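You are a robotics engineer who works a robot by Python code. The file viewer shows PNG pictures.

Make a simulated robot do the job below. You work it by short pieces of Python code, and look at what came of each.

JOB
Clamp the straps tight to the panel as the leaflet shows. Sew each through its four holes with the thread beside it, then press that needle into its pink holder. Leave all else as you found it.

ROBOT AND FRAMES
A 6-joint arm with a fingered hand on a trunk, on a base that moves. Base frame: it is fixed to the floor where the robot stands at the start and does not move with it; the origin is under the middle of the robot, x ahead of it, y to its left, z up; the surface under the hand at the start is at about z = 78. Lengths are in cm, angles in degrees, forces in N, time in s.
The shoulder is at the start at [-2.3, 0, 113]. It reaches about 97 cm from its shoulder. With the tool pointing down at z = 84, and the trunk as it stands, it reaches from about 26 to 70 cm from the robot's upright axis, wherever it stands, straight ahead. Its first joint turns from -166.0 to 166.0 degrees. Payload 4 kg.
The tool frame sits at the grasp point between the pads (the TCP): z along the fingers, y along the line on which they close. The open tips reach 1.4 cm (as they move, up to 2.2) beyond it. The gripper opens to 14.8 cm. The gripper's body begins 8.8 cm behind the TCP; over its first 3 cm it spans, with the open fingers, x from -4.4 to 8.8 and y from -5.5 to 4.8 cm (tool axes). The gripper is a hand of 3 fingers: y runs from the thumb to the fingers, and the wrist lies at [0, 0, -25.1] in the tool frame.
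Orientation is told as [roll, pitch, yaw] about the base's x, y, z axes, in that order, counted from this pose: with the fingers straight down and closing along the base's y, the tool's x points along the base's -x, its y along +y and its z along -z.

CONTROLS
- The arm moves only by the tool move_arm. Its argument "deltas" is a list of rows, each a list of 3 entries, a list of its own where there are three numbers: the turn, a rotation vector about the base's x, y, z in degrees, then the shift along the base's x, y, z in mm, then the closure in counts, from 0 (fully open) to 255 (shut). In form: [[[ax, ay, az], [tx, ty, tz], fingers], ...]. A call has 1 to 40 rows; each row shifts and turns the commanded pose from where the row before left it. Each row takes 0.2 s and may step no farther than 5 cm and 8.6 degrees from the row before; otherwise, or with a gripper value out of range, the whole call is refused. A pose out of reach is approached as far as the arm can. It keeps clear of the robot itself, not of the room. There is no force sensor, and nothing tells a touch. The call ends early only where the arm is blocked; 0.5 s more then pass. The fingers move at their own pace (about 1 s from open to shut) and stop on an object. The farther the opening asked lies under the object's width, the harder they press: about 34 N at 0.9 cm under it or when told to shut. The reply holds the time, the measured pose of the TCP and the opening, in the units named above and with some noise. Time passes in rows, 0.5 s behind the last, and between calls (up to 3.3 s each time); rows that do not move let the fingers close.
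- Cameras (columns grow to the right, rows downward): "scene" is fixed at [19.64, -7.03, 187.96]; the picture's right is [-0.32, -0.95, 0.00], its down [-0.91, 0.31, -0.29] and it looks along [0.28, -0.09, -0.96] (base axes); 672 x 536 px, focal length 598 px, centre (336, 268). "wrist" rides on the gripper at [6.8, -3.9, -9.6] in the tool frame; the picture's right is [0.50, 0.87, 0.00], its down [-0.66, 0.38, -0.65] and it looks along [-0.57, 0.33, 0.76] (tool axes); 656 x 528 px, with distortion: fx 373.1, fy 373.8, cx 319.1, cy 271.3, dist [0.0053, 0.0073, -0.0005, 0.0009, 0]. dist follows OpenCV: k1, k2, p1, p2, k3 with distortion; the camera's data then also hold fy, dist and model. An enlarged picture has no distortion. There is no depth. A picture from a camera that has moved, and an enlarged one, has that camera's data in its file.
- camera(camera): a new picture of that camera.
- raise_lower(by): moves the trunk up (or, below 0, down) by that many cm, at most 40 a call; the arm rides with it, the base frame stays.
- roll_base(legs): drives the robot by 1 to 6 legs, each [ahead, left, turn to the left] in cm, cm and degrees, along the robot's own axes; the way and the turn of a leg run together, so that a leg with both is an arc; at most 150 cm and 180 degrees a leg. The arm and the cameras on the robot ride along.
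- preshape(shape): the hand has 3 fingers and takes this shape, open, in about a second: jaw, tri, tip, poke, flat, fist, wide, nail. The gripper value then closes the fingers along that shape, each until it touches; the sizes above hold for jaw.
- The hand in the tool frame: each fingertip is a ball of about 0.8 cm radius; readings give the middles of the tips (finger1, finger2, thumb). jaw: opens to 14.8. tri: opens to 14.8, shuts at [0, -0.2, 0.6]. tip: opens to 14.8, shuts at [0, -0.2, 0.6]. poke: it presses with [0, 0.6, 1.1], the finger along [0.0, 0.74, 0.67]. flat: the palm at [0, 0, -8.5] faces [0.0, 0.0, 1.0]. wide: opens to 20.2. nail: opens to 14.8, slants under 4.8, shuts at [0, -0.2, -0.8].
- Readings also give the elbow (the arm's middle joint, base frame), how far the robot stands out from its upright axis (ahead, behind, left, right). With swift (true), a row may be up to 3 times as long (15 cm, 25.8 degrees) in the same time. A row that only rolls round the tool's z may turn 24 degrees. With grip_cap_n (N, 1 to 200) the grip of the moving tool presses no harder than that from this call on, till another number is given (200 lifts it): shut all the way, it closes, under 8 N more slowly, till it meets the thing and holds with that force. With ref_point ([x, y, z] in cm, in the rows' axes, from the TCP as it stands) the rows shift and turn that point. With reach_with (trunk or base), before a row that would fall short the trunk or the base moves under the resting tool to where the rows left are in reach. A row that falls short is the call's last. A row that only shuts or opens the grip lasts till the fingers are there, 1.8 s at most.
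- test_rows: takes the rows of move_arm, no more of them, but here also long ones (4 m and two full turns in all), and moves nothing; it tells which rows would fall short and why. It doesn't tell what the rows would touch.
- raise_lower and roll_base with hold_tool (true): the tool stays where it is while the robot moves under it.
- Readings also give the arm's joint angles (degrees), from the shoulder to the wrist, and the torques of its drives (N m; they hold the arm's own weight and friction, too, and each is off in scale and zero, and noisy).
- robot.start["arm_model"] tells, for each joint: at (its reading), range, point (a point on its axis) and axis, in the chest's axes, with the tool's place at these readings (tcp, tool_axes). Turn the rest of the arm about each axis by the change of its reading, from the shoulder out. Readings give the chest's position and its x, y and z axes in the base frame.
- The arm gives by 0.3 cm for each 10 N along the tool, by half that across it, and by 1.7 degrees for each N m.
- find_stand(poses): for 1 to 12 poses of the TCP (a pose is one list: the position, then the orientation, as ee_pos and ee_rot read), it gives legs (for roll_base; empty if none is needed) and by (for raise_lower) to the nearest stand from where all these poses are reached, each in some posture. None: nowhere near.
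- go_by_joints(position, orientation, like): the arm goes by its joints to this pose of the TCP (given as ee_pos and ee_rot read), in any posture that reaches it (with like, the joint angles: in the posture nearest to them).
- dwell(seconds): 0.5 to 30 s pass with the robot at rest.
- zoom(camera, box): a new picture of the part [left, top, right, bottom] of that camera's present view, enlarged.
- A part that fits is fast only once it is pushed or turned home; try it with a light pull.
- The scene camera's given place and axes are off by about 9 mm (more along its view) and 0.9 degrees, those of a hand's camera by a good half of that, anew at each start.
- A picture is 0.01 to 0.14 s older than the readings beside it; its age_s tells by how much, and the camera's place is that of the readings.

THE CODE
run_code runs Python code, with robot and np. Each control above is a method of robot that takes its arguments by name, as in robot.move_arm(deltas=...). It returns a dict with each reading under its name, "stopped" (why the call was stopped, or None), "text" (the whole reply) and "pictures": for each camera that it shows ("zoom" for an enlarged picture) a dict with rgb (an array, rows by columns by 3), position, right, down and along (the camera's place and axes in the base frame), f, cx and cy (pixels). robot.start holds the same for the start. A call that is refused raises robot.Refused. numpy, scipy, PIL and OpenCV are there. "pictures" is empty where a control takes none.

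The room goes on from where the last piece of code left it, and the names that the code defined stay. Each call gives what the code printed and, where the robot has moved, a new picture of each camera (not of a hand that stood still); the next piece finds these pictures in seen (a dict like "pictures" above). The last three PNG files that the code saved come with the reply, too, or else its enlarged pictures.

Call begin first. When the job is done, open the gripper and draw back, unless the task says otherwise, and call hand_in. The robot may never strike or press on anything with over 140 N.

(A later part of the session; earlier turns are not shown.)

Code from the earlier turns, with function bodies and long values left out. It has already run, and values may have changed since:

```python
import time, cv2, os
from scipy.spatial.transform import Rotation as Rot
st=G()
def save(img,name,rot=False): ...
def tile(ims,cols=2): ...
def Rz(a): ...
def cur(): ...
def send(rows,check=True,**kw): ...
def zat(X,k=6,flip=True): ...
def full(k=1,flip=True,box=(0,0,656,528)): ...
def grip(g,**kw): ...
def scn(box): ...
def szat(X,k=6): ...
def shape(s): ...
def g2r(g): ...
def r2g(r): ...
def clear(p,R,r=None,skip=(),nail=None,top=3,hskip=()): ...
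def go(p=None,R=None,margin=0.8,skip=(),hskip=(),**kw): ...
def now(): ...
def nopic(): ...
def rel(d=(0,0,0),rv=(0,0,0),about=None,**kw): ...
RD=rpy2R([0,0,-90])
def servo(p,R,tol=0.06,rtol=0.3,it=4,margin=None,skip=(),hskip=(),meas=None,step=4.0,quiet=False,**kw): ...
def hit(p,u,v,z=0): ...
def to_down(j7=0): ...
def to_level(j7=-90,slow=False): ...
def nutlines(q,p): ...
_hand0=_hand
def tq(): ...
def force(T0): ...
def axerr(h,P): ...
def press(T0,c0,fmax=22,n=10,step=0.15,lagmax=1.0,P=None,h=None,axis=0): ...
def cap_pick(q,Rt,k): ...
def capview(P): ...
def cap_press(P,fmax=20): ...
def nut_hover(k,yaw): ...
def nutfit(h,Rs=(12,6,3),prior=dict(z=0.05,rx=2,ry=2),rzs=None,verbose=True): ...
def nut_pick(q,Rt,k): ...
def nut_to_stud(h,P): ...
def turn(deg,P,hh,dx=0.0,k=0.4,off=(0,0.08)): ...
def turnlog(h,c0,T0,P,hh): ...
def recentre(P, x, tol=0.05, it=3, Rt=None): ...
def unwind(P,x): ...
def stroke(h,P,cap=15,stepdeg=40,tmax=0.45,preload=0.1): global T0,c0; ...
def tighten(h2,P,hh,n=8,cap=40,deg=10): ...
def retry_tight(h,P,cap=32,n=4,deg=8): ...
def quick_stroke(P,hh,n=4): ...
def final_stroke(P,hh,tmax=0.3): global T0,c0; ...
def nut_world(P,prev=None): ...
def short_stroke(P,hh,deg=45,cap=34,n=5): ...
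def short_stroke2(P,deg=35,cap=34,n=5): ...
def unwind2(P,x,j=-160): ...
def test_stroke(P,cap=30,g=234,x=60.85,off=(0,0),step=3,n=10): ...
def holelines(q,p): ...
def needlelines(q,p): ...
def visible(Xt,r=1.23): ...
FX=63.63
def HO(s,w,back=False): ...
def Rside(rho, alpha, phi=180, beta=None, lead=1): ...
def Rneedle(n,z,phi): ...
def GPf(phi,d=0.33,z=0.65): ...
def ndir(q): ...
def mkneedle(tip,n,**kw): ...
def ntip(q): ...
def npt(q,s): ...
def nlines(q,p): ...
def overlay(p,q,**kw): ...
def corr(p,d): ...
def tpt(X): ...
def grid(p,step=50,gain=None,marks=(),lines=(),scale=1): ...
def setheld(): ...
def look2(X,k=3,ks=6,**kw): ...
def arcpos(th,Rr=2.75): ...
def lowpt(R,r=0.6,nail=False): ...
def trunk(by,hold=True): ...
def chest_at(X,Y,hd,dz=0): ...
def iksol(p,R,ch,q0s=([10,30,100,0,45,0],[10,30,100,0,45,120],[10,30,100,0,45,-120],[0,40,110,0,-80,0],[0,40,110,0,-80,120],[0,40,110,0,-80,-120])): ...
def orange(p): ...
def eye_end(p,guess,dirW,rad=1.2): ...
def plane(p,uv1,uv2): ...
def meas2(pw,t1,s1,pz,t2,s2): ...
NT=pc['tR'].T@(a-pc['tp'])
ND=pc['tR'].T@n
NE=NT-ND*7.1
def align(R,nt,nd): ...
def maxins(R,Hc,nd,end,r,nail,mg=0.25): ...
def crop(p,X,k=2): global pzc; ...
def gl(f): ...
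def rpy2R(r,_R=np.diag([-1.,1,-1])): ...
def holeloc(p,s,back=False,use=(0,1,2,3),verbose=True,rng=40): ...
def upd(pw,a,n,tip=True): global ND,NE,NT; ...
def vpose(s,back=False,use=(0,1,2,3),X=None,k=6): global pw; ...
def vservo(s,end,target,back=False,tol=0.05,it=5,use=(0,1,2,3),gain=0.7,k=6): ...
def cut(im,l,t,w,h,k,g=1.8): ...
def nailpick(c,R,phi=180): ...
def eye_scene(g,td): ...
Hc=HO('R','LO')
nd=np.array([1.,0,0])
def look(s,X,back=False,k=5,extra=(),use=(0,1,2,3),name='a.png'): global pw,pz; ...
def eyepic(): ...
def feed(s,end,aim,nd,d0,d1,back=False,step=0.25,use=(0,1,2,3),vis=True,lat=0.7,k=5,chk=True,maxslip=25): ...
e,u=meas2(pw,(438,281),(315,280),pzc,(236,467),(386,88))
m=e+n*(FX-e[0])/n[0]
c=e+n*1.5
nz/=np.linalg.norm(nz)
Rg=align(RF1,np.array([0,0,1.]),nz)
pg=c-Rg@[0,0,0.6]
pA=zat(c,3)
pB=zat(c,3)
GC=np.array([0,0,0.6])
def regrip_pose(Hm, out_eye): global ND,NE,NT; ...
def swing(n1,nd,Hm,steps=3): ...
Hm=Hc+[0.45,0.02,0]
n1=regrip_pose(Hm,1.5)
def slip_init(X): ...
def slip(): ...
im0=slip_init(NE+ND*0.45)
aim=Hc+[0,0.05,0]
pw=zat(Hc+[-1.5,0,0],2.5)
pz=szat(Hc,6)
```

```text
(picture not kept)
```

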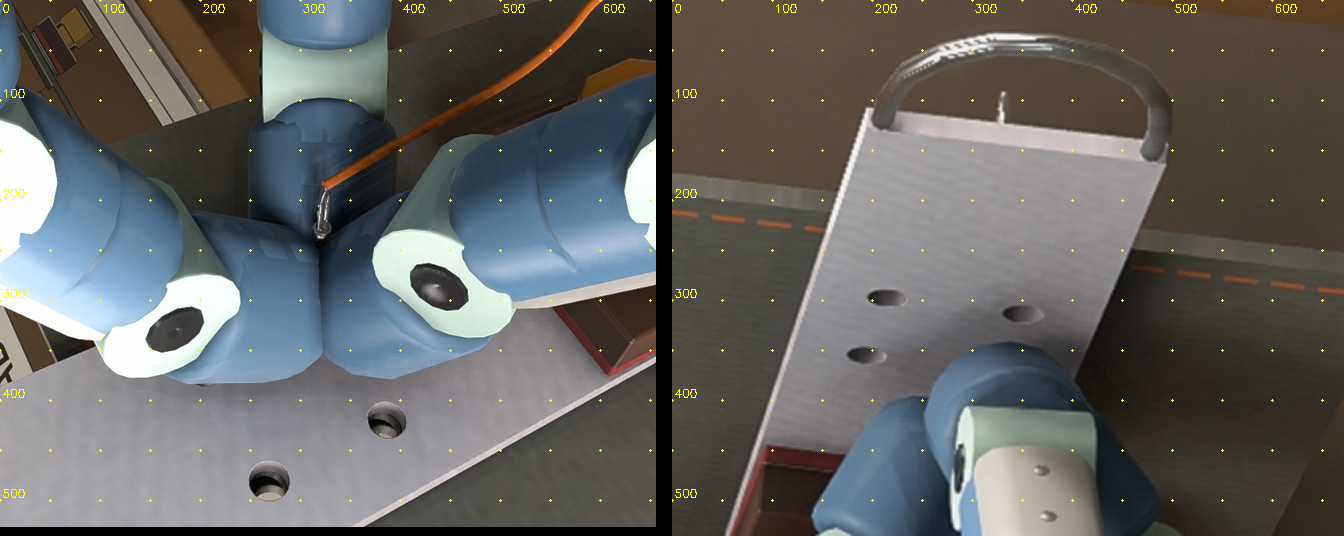

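```python
grip(226,grip_cap_n=2.5); robot.dwell(seconds=0.7); now(); print(st.tips.tolist())
def tgo(target,end=GC,off=None,step=0.15,it=1,tol=0.08):
    off=feed.off if off is None else off
    for i in range(it+1):
        d=np.array(target)-(st.tp+off+st.tR@end)
        if i and np.linalg.norm(d)<tol: break
        rel(d*(1 if i==0 else 0.7),step=step); now()
    print('at',(st.tp+off+st.tR@end).round(2))
tgo([FX-2.05,aim[1],aim[2]]); pA=zat(Hc+[-2,0,0],3)
grip(255,grip_cap_n=2.5); robot.dwell(seconds=1); now(); print(st.tips.tolist()); pB=zat(Hc+[-2,0,0],3)
tgo([FX-1.25,aim[1],aim[2]],it=0,step=0.12); pC=zat(Hc+[-2,0,0],3)
grip(214,grip_cap_n=2.5); robot.dwell(seconds=0.7); rel([-3,0,0],step=0.3); now(); pw=holeloc(zat(Hc+[-1,0.5,0.5],4),'R'); pz=szat(Hc,6)
nopic(); save(tile([grid(pA),grid(pC),grid(pw),grid(crop(pz,Hc+[1.5,0,0]))],2),'a.png')
```

```text
[[1.45, 0.82, 0.61], [-1.34, 0.77, 0.55], [-0.02, -1.6, 0.59]]
at [ 61.59 -10.13  97.5 ]
[[0.63, 0.45, 0.61], [-0.67, 0.4, 0.77], [0.02, -0.65, 0.7]]
at [ 62.41 -10.08  97.6 ]
holeloc [-0.056  0.001  0.035] score 0.100 (3, 3)
at 4489 s; pictures: scene, wrist, z.png, a.png
```

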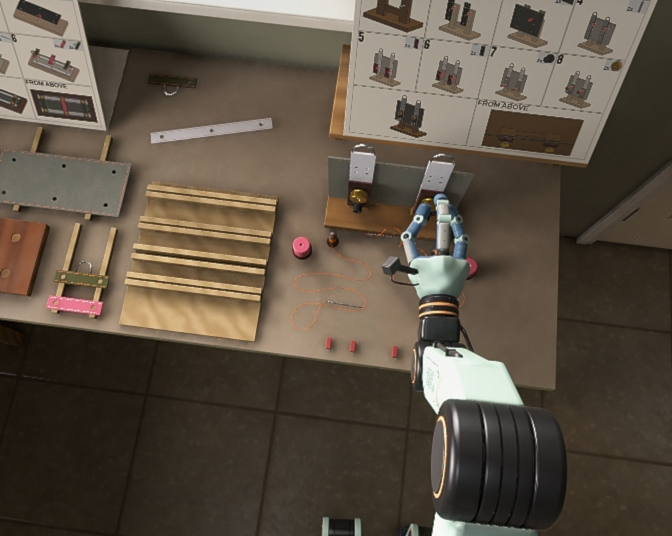

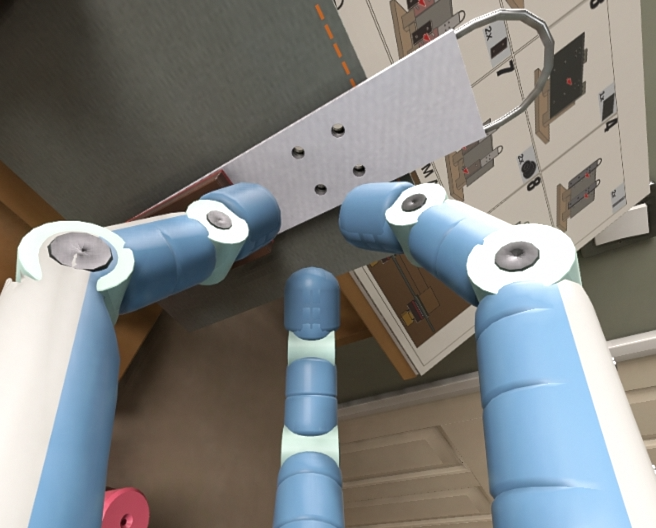

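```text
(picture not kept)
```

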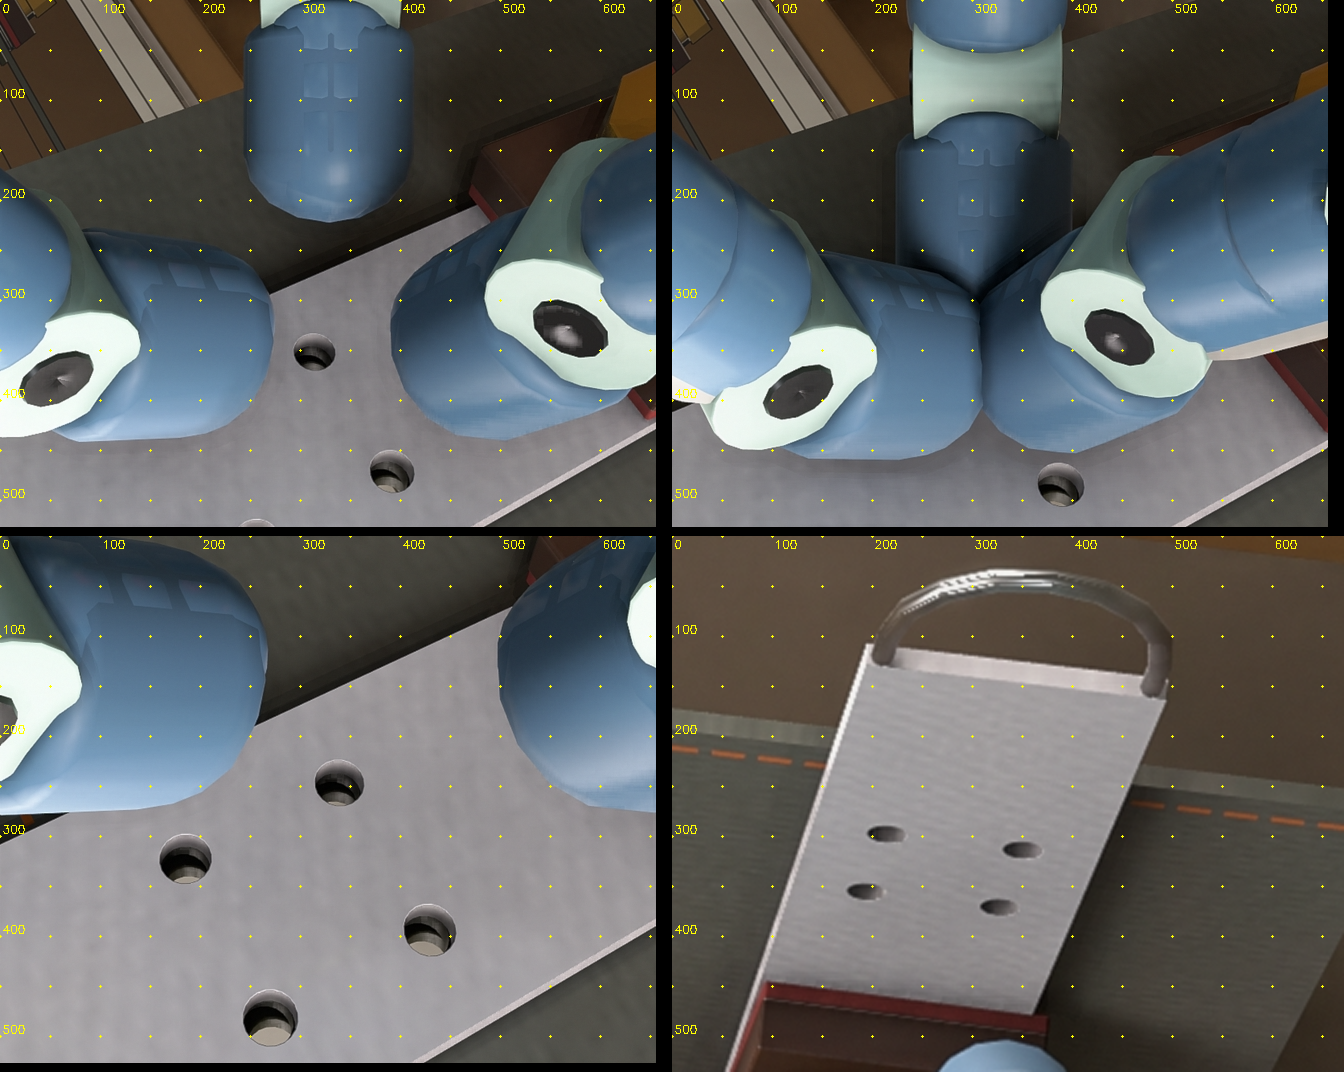

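```python
go([50,-20,101],quiet=True); now()
nopic(); save(tile([grid(scn([330,200,450,296])),grid(scn([280,220,500,380]))],2),'a.png')
```

```text
at 4494 s; pictures: scene, wrist, z.png, a.png
```

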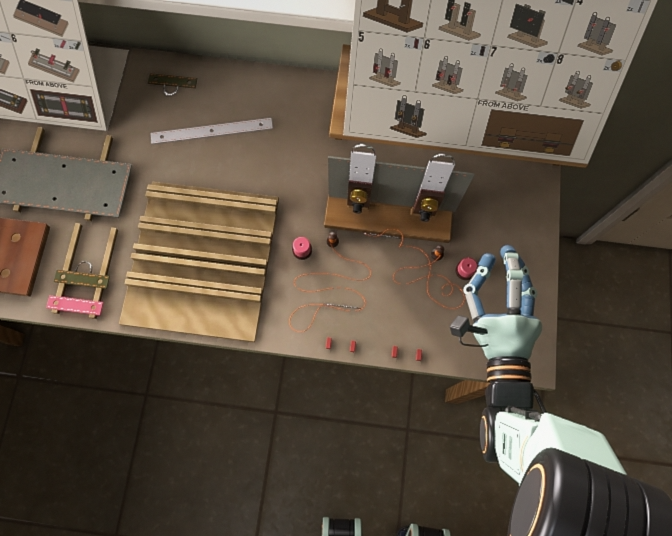

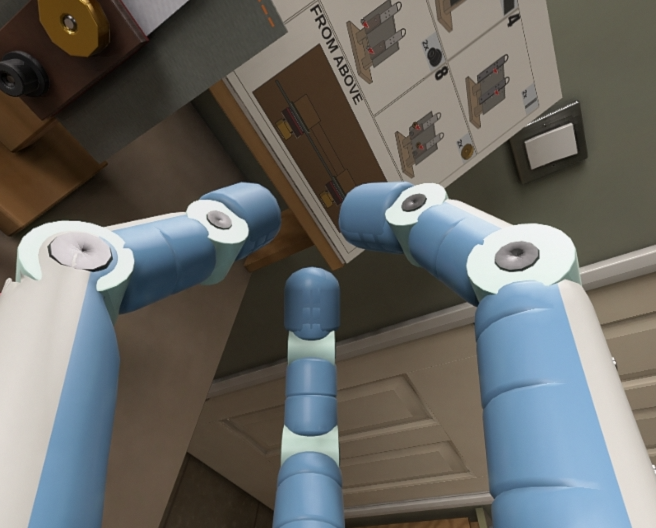

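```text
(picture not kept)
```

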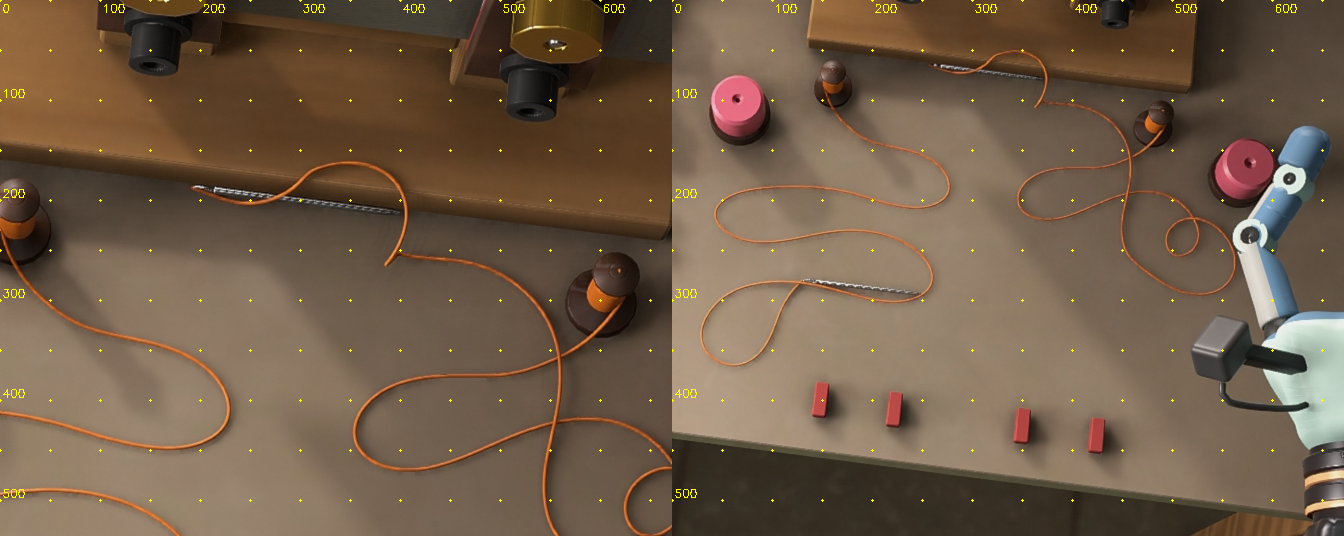

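```python
to_down(0); shape('nail'); grip(170,grip_cap_n=5); go([50,-8,90],Rz(60)@RD,quiet=True); now(); p1=full(2); print(st.last['joint angles'])
nopic(); save(grid(p1,step=100),'a.png')
```

```text
t 4500.0 W [ 49.56 -10.9  100.54] [ 79.3  64.7 -97.7] w 2.32 J [0, 32, 134, 0, -80, 65]
t 4502.9 W [ 38.29 -11.25 101.9 ] [  15.     9.2 -119.1] w 2.32 J [0, 5, 119, 0, 30, 33]
t 4504.8 W [ 31.04 -11.75  98.09] [ -0.6  -0.3 -88.2] w 2.32 J [0, 8, 120, 0, 44, 1]
[-2.8, 38.9, 0.0, 79.6, -0.5, 53.0, -54.8]
at 4513 s; pictures: scene, wrist, z.png, a.png
```

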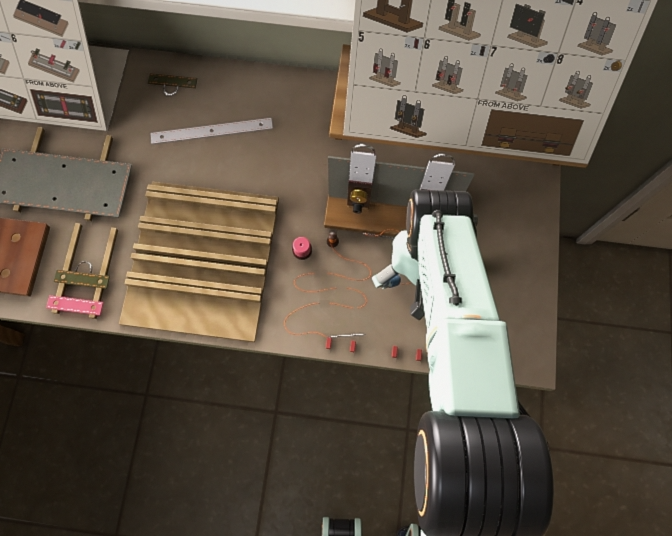

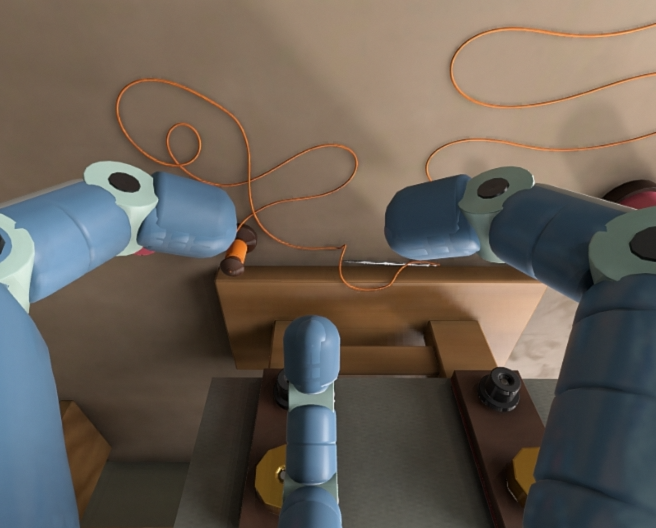

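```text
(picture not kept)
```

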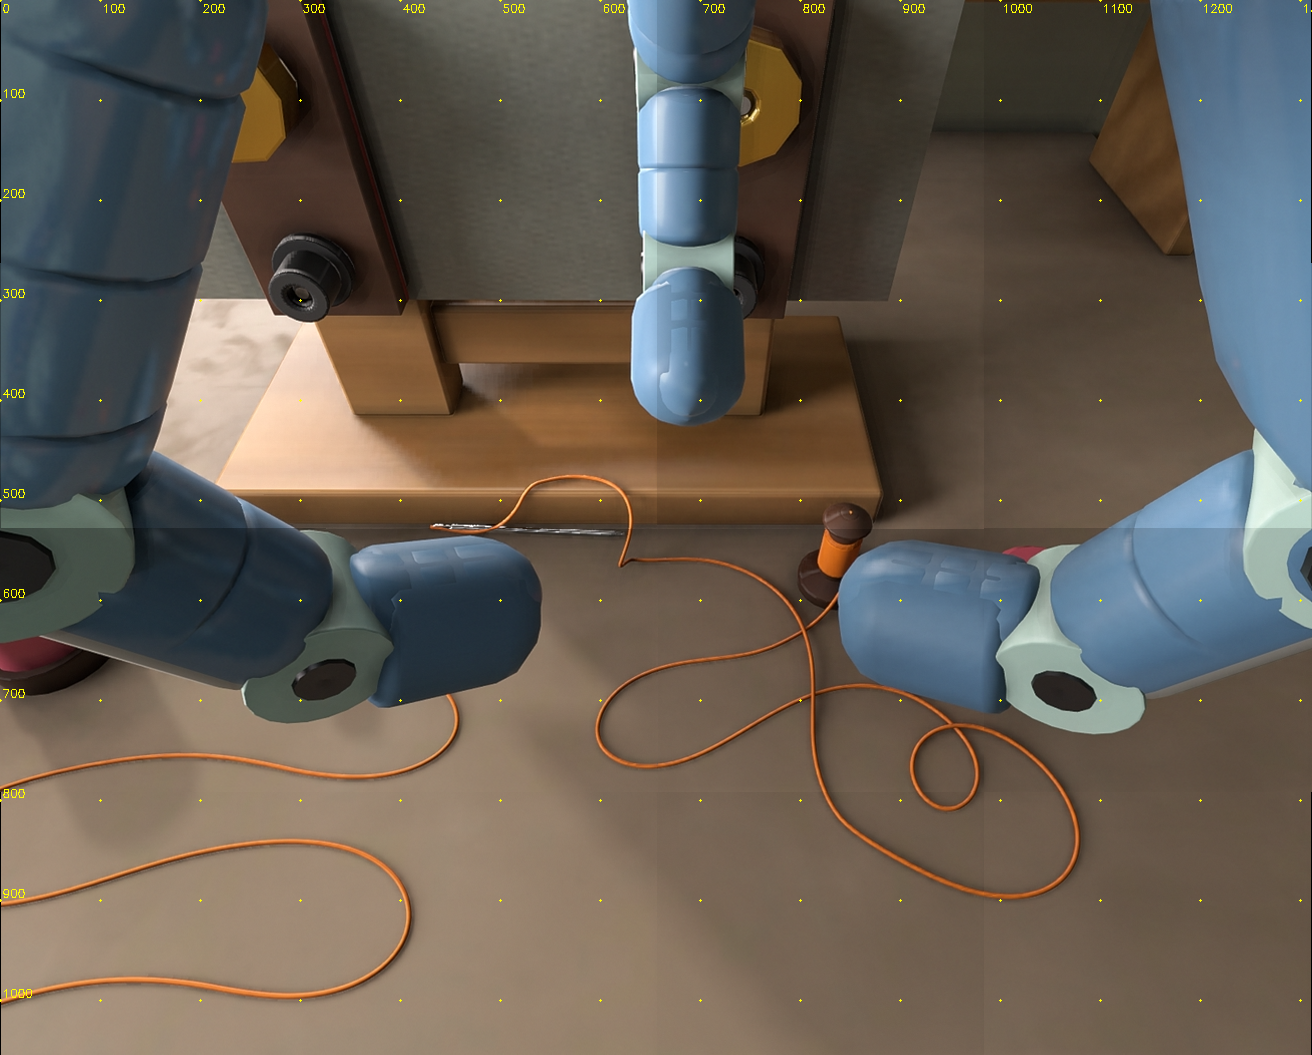

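```python
pts=[(635,560),(690,559),(750,570),(790,600),(810,660),(815,750),(850,830),(950,885)]
TP=[hit(p1,*uv,77.96) for uv in pts]; print(hit(p1,433,526,78.02).round(2),hit(p1,625,533,78.02).round(2))
for i in range(1,len(TP)-1):
    u=TP[i+1]-TP[i-1]; best=[]
    for phi in range(0,360,60):
        R=Rneedle(u,[0,0,-1],phi); yw=np.degrees(Rot.from_matrix(R@RD.T).as_rotvec()[2]); best.append((clear(TP[i]+[0,0,0.1],R,r=1.6,skip=('table',),top=1)[0],phi,round(yw)))
    print(TP[i].round(2),sorted(best)[::-1][:2])
```

```text
[60.45  1.06 78.02] [60.13 -6.08 78.02]
[58.98 -8.46 77.96] [((-2.08, 'nutR', 'neck'), 300, 114), ((-2.08, 'nutR', 'neck'), 240, 54)]
[ 58.49 -10.58  77.96] [((-1.59, 'nutR', 'neck'), 300, 93), ((-1.59, 'nutR', 'neck'), 240, 33)]
[ 57.21 -11.87  77.96] [((-1.02, 'jigbase', 'th2'), 60, 175), ((-1.02, 'jigbase', 'f22'), 300, 55)]
[ 54.88 -12.28  77.96] [((-0.85, 'holdR', 'th1'), 0, 92), ((-0.85, 'holdR', 'f21'), 240, -28)]
[ 51.86 -12.06  77.96] [((0.58, 'holdR', 'th1'), 0, 95), ((0.58, 'holdR', 'f21'), 240, -25)]
[ 49.55 -12.74  77.96] [((1.51, 'spoolR', 'th1'), 60, -170), ((1.51, 'spoolR', 'f21'), 300, 70)]
at 4513 s; pictures: none, as the robot has not moved
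```

```python
u=TP[7]-TP[5]; R=Rneedle(u,[0,0,-1],300); c=TP[6]; grip(220,grip_cap_n=5); go([c[0],c[1],82],R,quiet=True)
nailpick(c,R,300); p3=zat(st.tp,2)
rel([-3,0,3],step=0.6); now(); p4=full()
nopic(); save(tile([grid(p3),grid(p4)],2),'a.png')
```

```text
servo 3 at [ 49.81 -12.79  78.76] err [-0.09 -0.14  0.04] [-0.08 -0.01 -0.22] w 2.01
[ 49.72 -12.86  78.18] [-0.76 -0.79 -0.94]
[ 49.77 -12.98  78.02] [-0.76 -0.79 -0.94]
[[0.66, 0.44, -0.51], [-0.65, 0.45, -0.54], [-0.04, -0.69, -0.58]]
[[0.71, 0.35, -0.68], [-0.68, 0.34, -0.57], [-0.04, -0.67, -0.57]]
at 4535 s; pictures: scene, wrist, z.png, a.png
```

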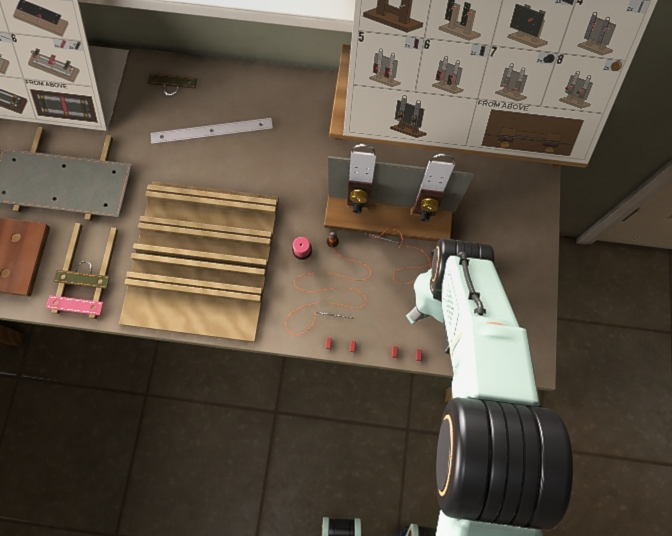

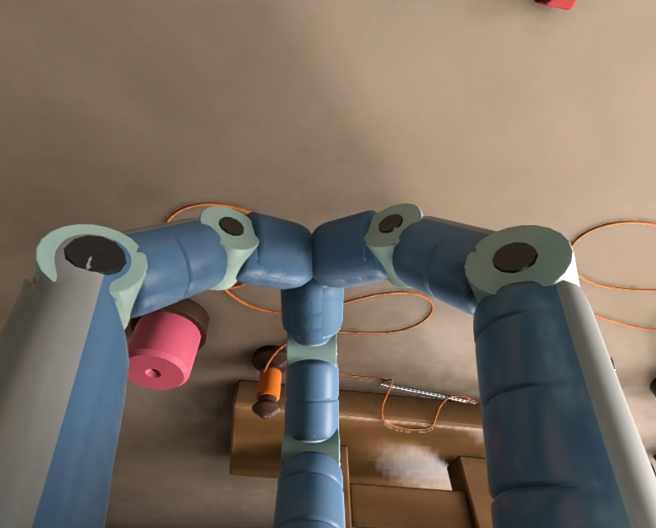

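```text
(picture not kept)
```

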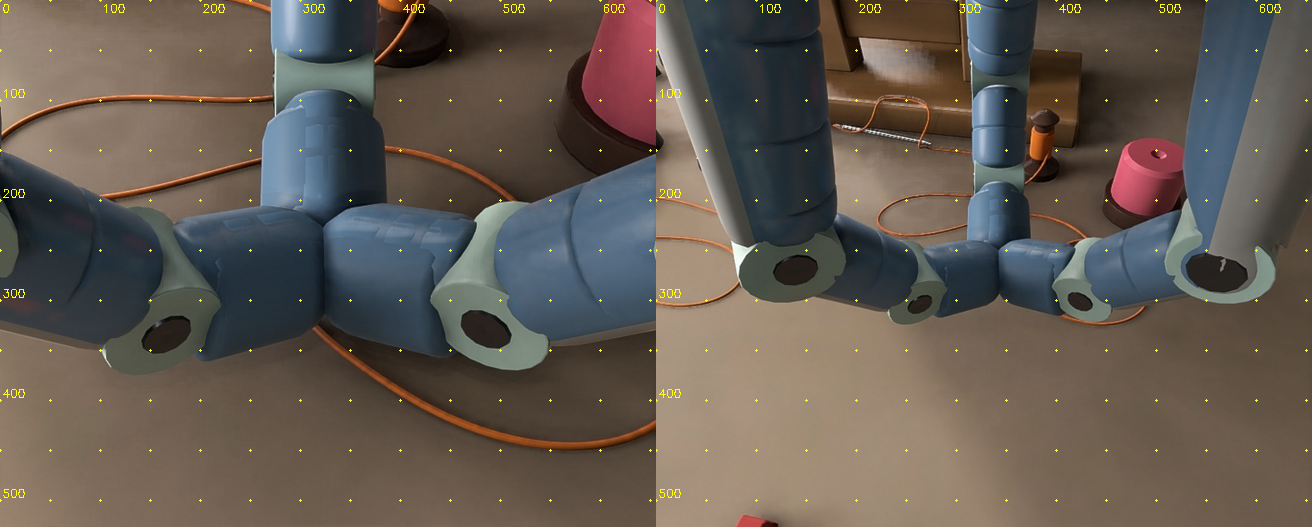

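```python
import inspect
print(now())
r=robot.camera(camera='scene'); 
from PIL import Image
Image.fromarray(r['pictures']['scene']['rgb']).save('a_scene.png')
r=robot.camera(camera='wrist'); 
Image.fromarray(r['pictures']['wrist']['rgb']).save('a_wrist.png')
```

```text
(array([ 46.638, -12.738,  82.227]), array([[-0.941,  0.339,  0.   ],
       [ 0.339,  0.941,  0.001],
       [ 0.   ,  0.001, -1.   ]]))
at 4539 s; pictures: scene, wrist, a_scene.png, a_wrist.png
```

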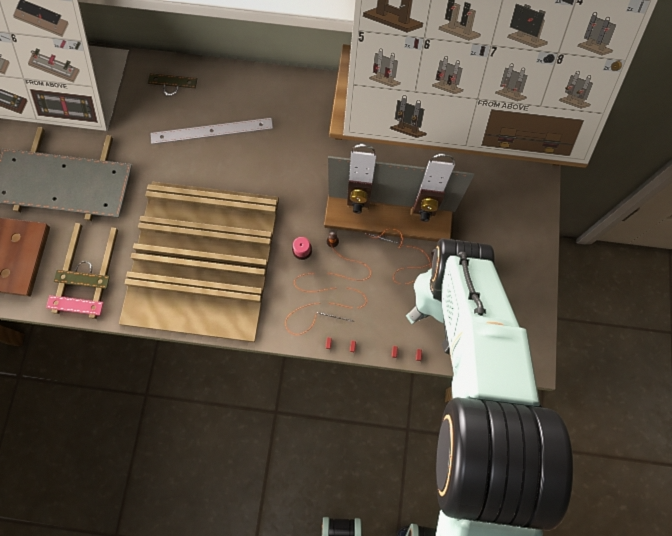

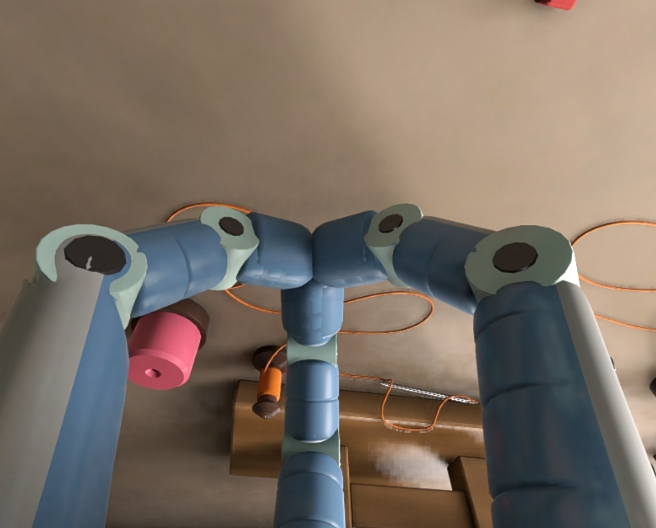

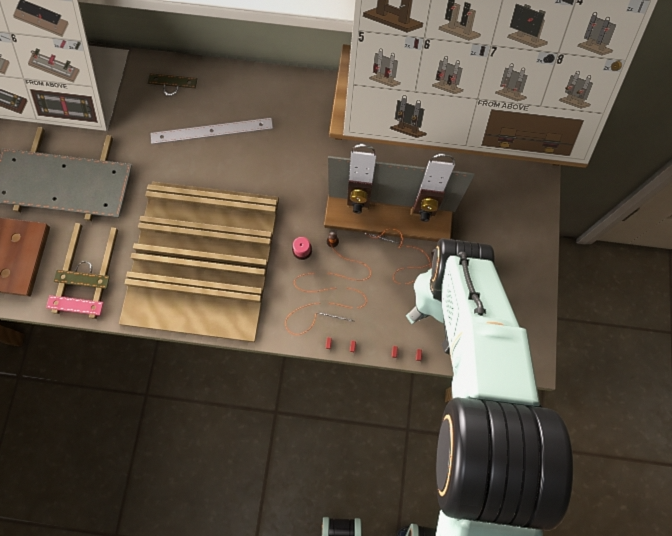

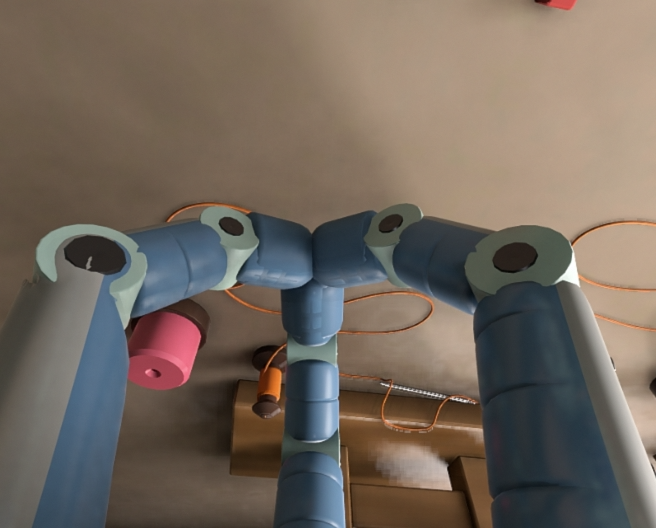

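```python
import types
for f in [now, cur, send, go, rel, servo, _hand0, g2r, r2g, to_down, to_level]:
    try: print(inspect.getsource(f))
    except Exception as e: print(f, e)
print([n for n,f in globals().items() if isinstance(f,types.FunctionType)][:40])
print(robot.dwell(seconds=0.5)['text'])
```

```text
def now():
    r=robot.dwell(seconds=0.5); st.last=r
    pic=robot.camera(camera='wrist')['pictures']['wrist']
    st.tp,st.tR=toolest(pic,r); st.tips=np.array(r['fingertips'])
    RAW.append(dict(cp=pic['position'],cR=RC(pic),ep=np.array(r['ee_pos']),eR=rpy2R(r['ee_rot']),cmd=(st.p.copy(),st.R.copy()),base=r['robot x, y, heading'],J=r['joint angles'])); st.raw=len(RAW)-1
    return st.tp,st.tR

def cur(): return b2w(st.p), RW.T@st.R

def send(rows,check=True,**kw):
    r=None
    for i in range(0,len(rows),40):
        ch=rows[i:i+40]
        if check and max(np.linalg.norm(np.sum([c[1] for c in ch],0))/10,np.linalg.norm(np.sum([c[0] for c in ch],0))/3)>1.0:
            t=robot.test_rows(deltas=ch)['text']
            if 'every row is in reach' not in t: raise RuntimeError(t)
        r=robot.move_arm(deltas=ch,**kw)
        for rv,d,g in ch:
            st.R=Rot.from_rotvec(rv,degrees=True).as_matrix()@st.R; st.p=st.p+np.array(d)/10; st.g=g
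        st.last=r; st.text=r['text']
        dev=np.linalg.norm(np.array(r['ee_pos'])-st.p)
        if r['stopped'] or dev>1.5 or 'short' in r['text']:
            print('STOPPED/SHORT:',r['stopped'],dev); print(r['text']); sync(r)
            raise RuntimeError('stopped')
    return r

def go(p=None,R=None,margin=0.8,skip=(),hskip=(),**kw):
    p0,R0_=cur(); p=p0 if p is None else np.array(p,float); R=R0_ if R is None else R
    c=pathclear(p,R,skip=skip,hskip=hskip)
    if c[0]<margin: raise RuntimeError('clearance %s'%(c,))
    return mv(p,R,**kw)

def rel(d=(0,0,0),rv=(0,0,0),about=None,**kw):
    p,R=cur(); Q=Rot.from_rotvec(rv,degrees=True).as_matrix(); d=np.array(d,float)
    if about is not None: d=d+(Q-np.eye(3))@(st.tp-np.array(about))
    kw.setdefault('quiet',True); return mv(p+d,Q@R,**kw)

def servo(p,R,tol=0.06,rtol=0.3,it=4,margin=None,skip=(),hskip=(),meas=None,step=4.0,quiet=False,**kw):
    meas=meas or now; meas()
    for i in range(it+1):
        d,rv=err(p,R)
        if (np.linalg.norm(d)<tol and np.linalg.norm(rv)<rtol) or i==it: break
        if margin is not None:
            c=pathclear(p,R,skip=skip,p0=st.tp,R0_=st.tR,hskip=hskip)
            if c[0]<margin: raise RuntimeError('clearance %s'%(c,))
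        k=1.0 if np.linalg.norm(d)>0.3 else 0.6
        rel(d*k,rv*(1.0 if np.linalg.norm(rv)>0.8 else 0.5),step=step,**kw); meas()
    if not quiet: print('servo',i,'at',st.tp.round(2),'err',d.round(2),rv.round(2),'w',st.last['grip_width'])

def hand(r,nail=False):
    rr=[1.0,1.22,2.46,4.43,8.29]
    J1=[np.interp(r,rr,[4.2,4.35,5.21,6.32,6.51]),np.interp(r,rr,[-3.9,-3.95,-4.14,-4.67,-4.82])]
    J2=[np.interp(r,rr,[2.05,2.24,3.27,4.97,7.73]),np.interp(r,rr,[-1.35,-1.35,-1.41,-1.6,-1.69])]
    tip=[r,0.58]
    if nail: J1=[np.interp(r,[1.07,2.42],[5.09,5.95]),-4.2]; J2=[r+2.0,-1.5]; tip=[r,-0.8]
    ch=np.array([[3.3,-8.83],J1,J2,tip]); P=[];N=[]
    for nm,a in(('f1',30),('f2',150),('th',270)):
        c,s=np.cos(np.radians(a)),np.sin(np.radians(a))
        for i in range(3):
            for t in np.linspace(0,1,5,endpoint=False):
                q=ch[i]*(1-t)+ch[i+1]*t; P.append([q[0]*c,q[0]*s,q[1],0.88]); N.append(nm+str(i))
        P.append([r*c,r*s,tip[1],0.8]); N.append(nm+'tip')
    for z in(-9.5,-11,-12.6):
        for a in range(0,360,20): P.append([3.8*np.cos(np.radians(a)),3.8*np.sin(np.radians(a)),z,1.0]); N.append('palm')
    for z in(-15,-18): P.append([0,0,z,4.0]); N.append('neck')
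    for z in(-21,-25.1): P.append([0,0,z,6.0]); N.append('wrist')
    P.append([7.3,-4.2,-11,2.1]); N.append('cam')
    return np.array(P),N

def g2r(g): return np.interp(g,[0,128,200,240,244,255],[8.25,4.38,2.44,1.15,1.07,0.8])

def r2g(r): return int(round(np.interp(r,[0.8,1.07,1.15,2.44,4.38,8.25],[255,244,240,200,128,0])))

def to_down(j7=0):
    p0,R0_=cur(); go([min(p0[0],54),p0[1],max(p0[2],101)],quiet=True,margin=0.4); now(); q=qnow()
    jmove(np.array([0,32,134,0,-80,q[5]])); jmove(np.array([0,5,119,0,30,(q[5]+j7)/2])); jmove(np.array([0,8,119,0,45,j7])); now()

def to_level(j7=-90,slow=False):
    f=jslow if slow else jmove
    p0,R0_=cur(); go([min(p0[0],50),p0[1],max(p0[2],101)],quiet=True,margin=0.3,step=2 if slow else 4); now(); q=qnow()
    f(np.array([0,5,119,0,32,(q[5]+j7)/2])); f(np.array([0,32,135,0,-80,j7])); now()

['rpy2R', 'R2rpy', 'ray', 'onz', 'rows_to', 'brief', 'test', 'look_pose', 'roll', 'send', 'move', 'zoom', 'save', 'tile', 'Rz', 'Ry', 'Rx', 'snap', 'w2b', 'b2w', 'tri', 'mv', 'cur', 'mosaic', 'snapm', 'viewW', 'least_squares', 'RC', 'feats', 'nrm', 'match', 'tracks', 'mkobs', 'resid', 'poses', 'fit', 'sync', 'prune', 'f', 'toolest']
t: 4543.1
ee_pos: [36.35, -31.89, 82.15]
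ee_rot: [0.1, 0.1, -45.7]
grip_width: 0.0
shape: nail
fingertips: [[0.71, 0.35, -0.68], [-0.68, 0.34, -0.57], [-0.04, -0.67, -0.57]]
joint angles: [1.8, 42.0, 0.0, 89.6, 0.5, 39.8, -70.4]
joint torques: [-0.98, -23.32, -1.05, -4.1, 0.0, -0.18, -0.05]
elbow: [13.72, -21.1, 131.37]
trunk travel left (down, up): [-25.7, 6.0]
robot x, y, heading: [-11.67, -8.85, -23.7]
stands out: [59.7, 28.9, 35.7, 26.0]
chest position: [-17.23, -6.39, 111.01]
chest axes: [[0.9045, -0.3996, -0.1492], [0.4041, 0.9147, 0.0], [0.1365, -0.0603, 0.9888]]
at 4543 s; pictures: scene, wrist
```

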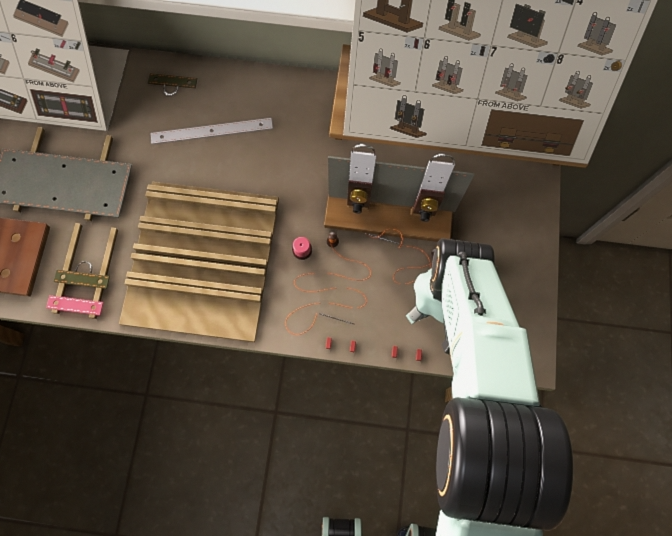

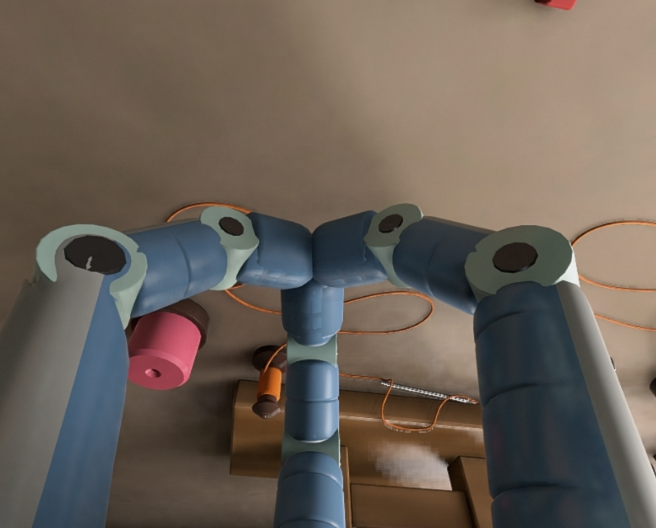

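```python
grip(200,grip_cap_n=5); now()
p0,R_=cur(); print(p0,R_)
go([44,-12.5,86],R_,quiet=True); now()
pw=full(2); pz=szat([52,-8,78],3)
nopic(); save(grid(pw),'a.png'); save(grid(pz),'b.png')
```

```text
[ 46.61  -12.929  82.018] [[-0.939  0.343 -0.001]
 [ 0.343  0.939 -0.003]
 [ 0.    -0.003 -1.   ]]
at 4552 s; pictures: scene, wrist, z.png, a.png, b.png
```

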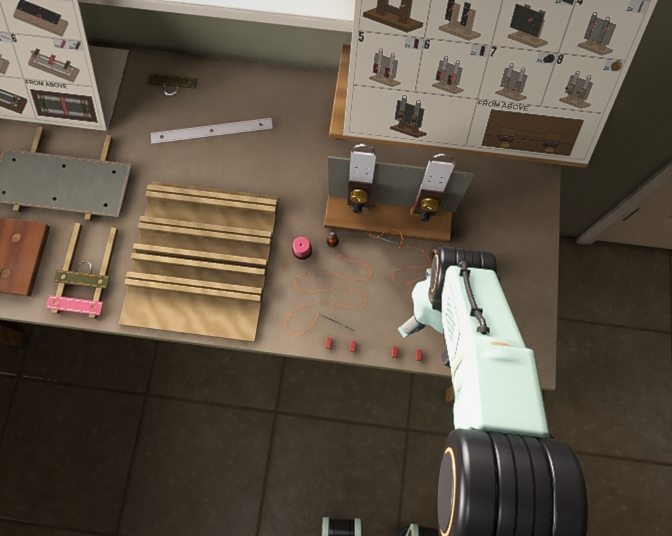

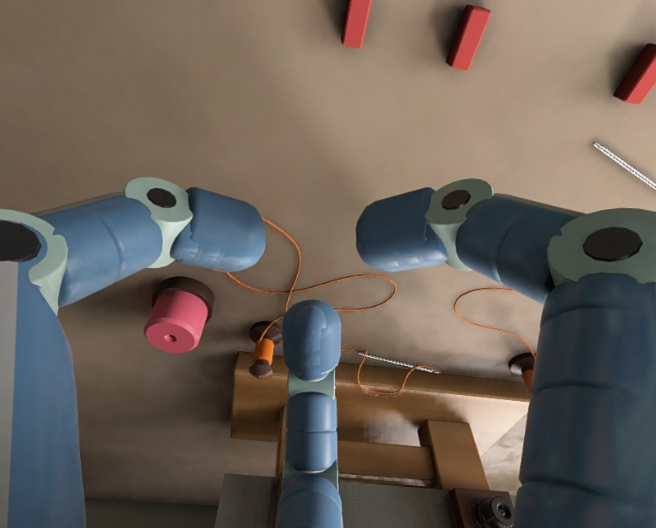

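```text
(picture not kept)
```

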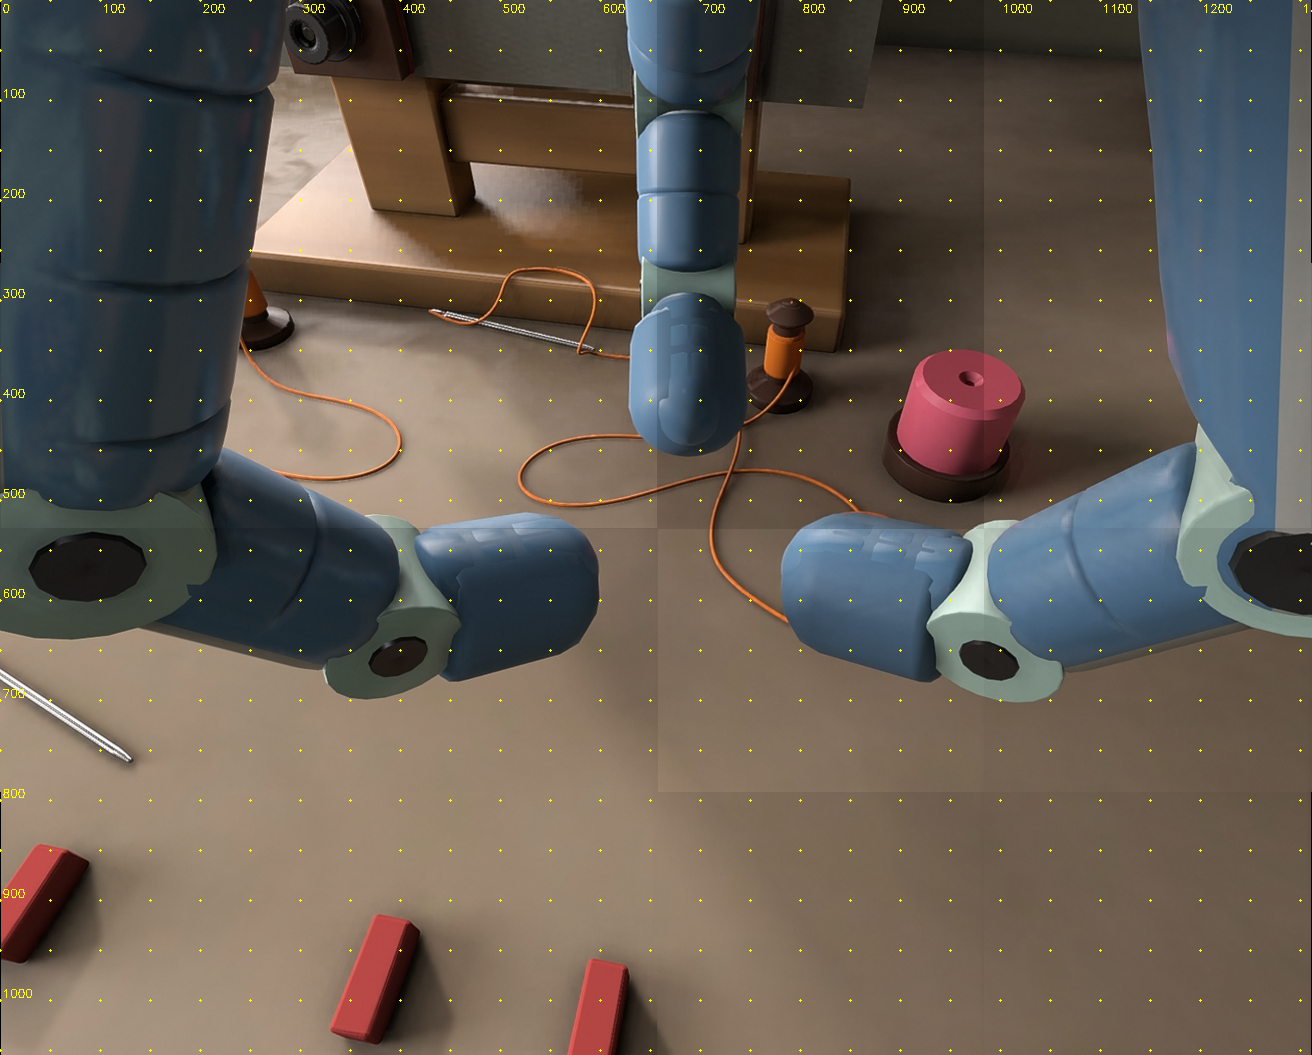

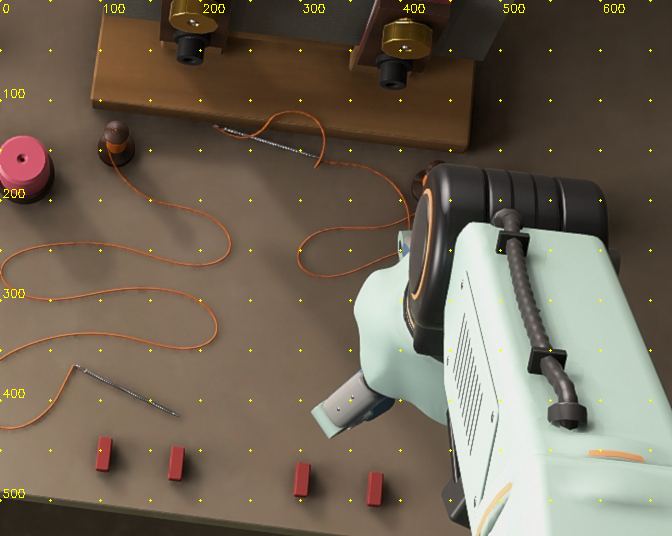

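```python
P=[hit(pw,u,v,77.98) for u,v in [(738,435),(725,480),(712,525),(713,555),(735,585),(785,620),(432,312),(592,348)]]
print(np.round(P,2))
c=P[2]; d=P[1]-P[3]; print(d/np.linalg.norm(d))
R_=Rneedle(d,[0,0,-1],180); print(R_.round(2))
pg=np.array([c[0],c[1],78.0])-R_@GPf(180,0.25,0)
grip(225,grip_cap_n=5)
print(clear(pg,R_,skip=('table',)))
go(pg+[0,0,2.0],R_,quiet=True,skip=('table',)); servo(pg+[0,0,0.8],R_,tol=0.08,it=3)
for i in range(5):
    d=pg+[0,0,0.0]-st.tp; d[:2]*=0.5; rel(d,step=0.2); now(); print(st.tp.round(2),st.tips[:,2],cur()[0].round(2))
    if st.tp[2]<78.05: break
pw=zat(c,3); nopic(); save(grid(pw,marks=[c]),'a.png')
```

```text
[[ 55.51 -12.19  77.98]
 [ 53.35 -12.03  77.98]
 [ 51.42 -11.89  77.98]
 [ 50.28 -12.08  77.98]
 [ 49.33 -12.84  77.98]
 [ 48.41 -14.33  77.98]
 [ 60.44   0.71  77.98]
 [ 59.3   -6.16  77.98]]
[1.    0.015 0.   ]
[[-1.   -0.02  0.  ]
 [-0.02  1.    0.  ]
 [ 0.    0.   -1.  ]]
[(1.38, 'holdR', 'th1'), (2.48, 'spoolR', 'f21'), (4.02, 'jigbase', 'f21')]
servo 3 at [ 51.37 -11.74  78.79] err [0.04 0.1  0.01] [ 0.38 -0.26 -0.06] w 1.76
[ 51.36 -11.72  78.13] [-0.87 -0.84 -0.86] [ 51.18 -11.77  77.82]
[ 51.31 -11.62  78.02] [-0.87 -0.83 -0.84] [ 51.2  -11.73  77.69]
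at 4567 s; pictures: scene, wrist, z.png, a.png
```

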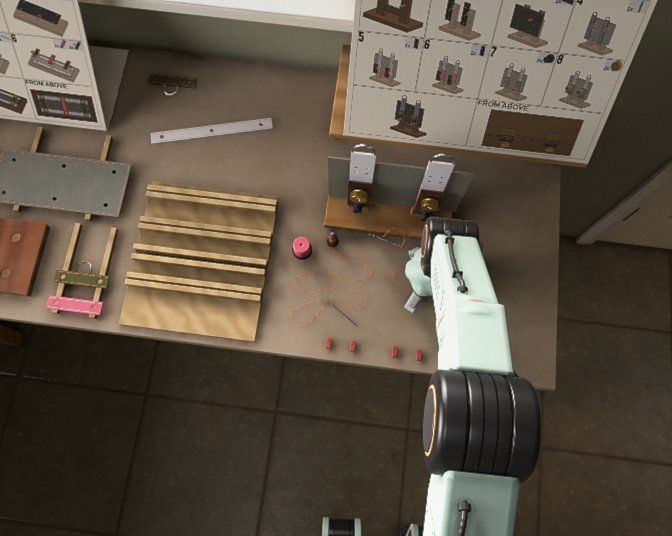

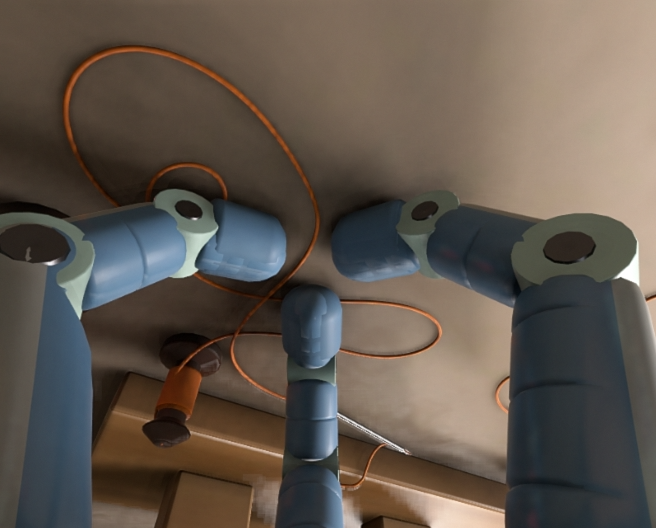

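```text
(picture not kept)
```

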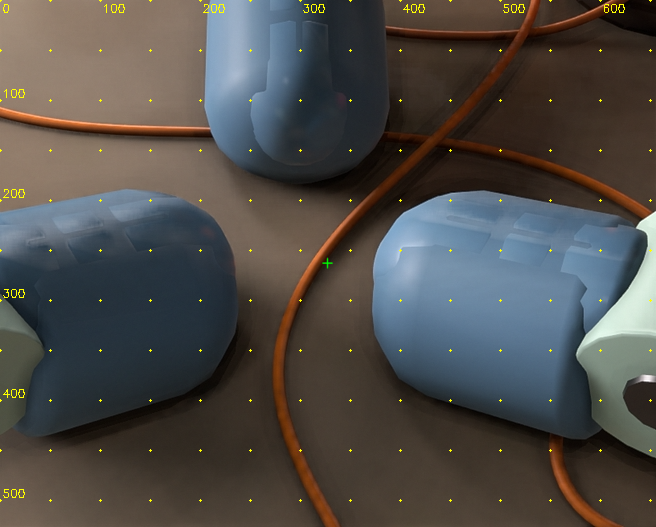

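```python
ims=[]
T0=tq()
for i in range(2):
    rel([0,0,-0.12],step=0.12); now(); print(st.tp.round(2),st.tips[:,2],cur()[0].round(2),force(T0).round(1))
ims.append(grid(zat(tpt([0,0,0]),4)))
grip(255,grip_cap_n=5); robot.dwell(seconds=0.7); now(); print(st.tp.round(2),st.tips.tolist())
ims.append(grid(zat(tpt([0,0,0]),4)))
rel([0,0,0.8],step=0.3); now(); ims.append(grid(zat(tpt([0,0,0]),3)))
rel([0,0,1.5],step=0.5); now(); ims.append(grid(zat(tpt([0,0,0]),2)))
nopic(); save(tile(ims),'a.png')
```

```text
[ 51.3  -11.64  78.02] [-0.87 -0.83 -0.84] [ 51.2  -11.73  77.57] [-3.2 -0.7  6.6]
[ 51.38 -11.66  78.  ] [-0.8  -0.83 -0.84] [ 51.2  -11.73  77.45] [-1.5 -0.7  6. ]
[ 51.41 -11.69  78.13] [[0.68, 0.44, -0.63], [-0.58, 0.32, -0.67], [0.0, -0.6, -0.59]]
at 4579 s; pictures: scene, wrist, z.png, a.png
```

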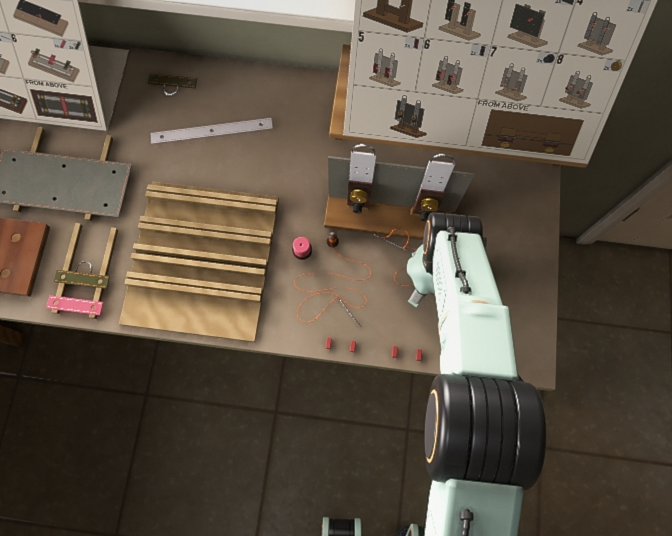

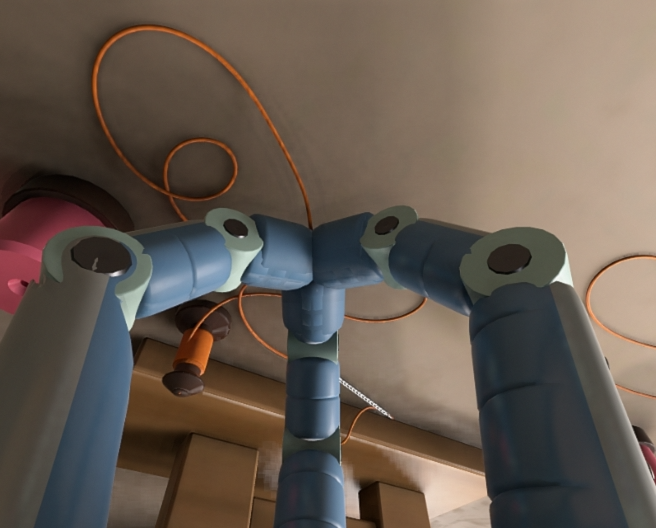

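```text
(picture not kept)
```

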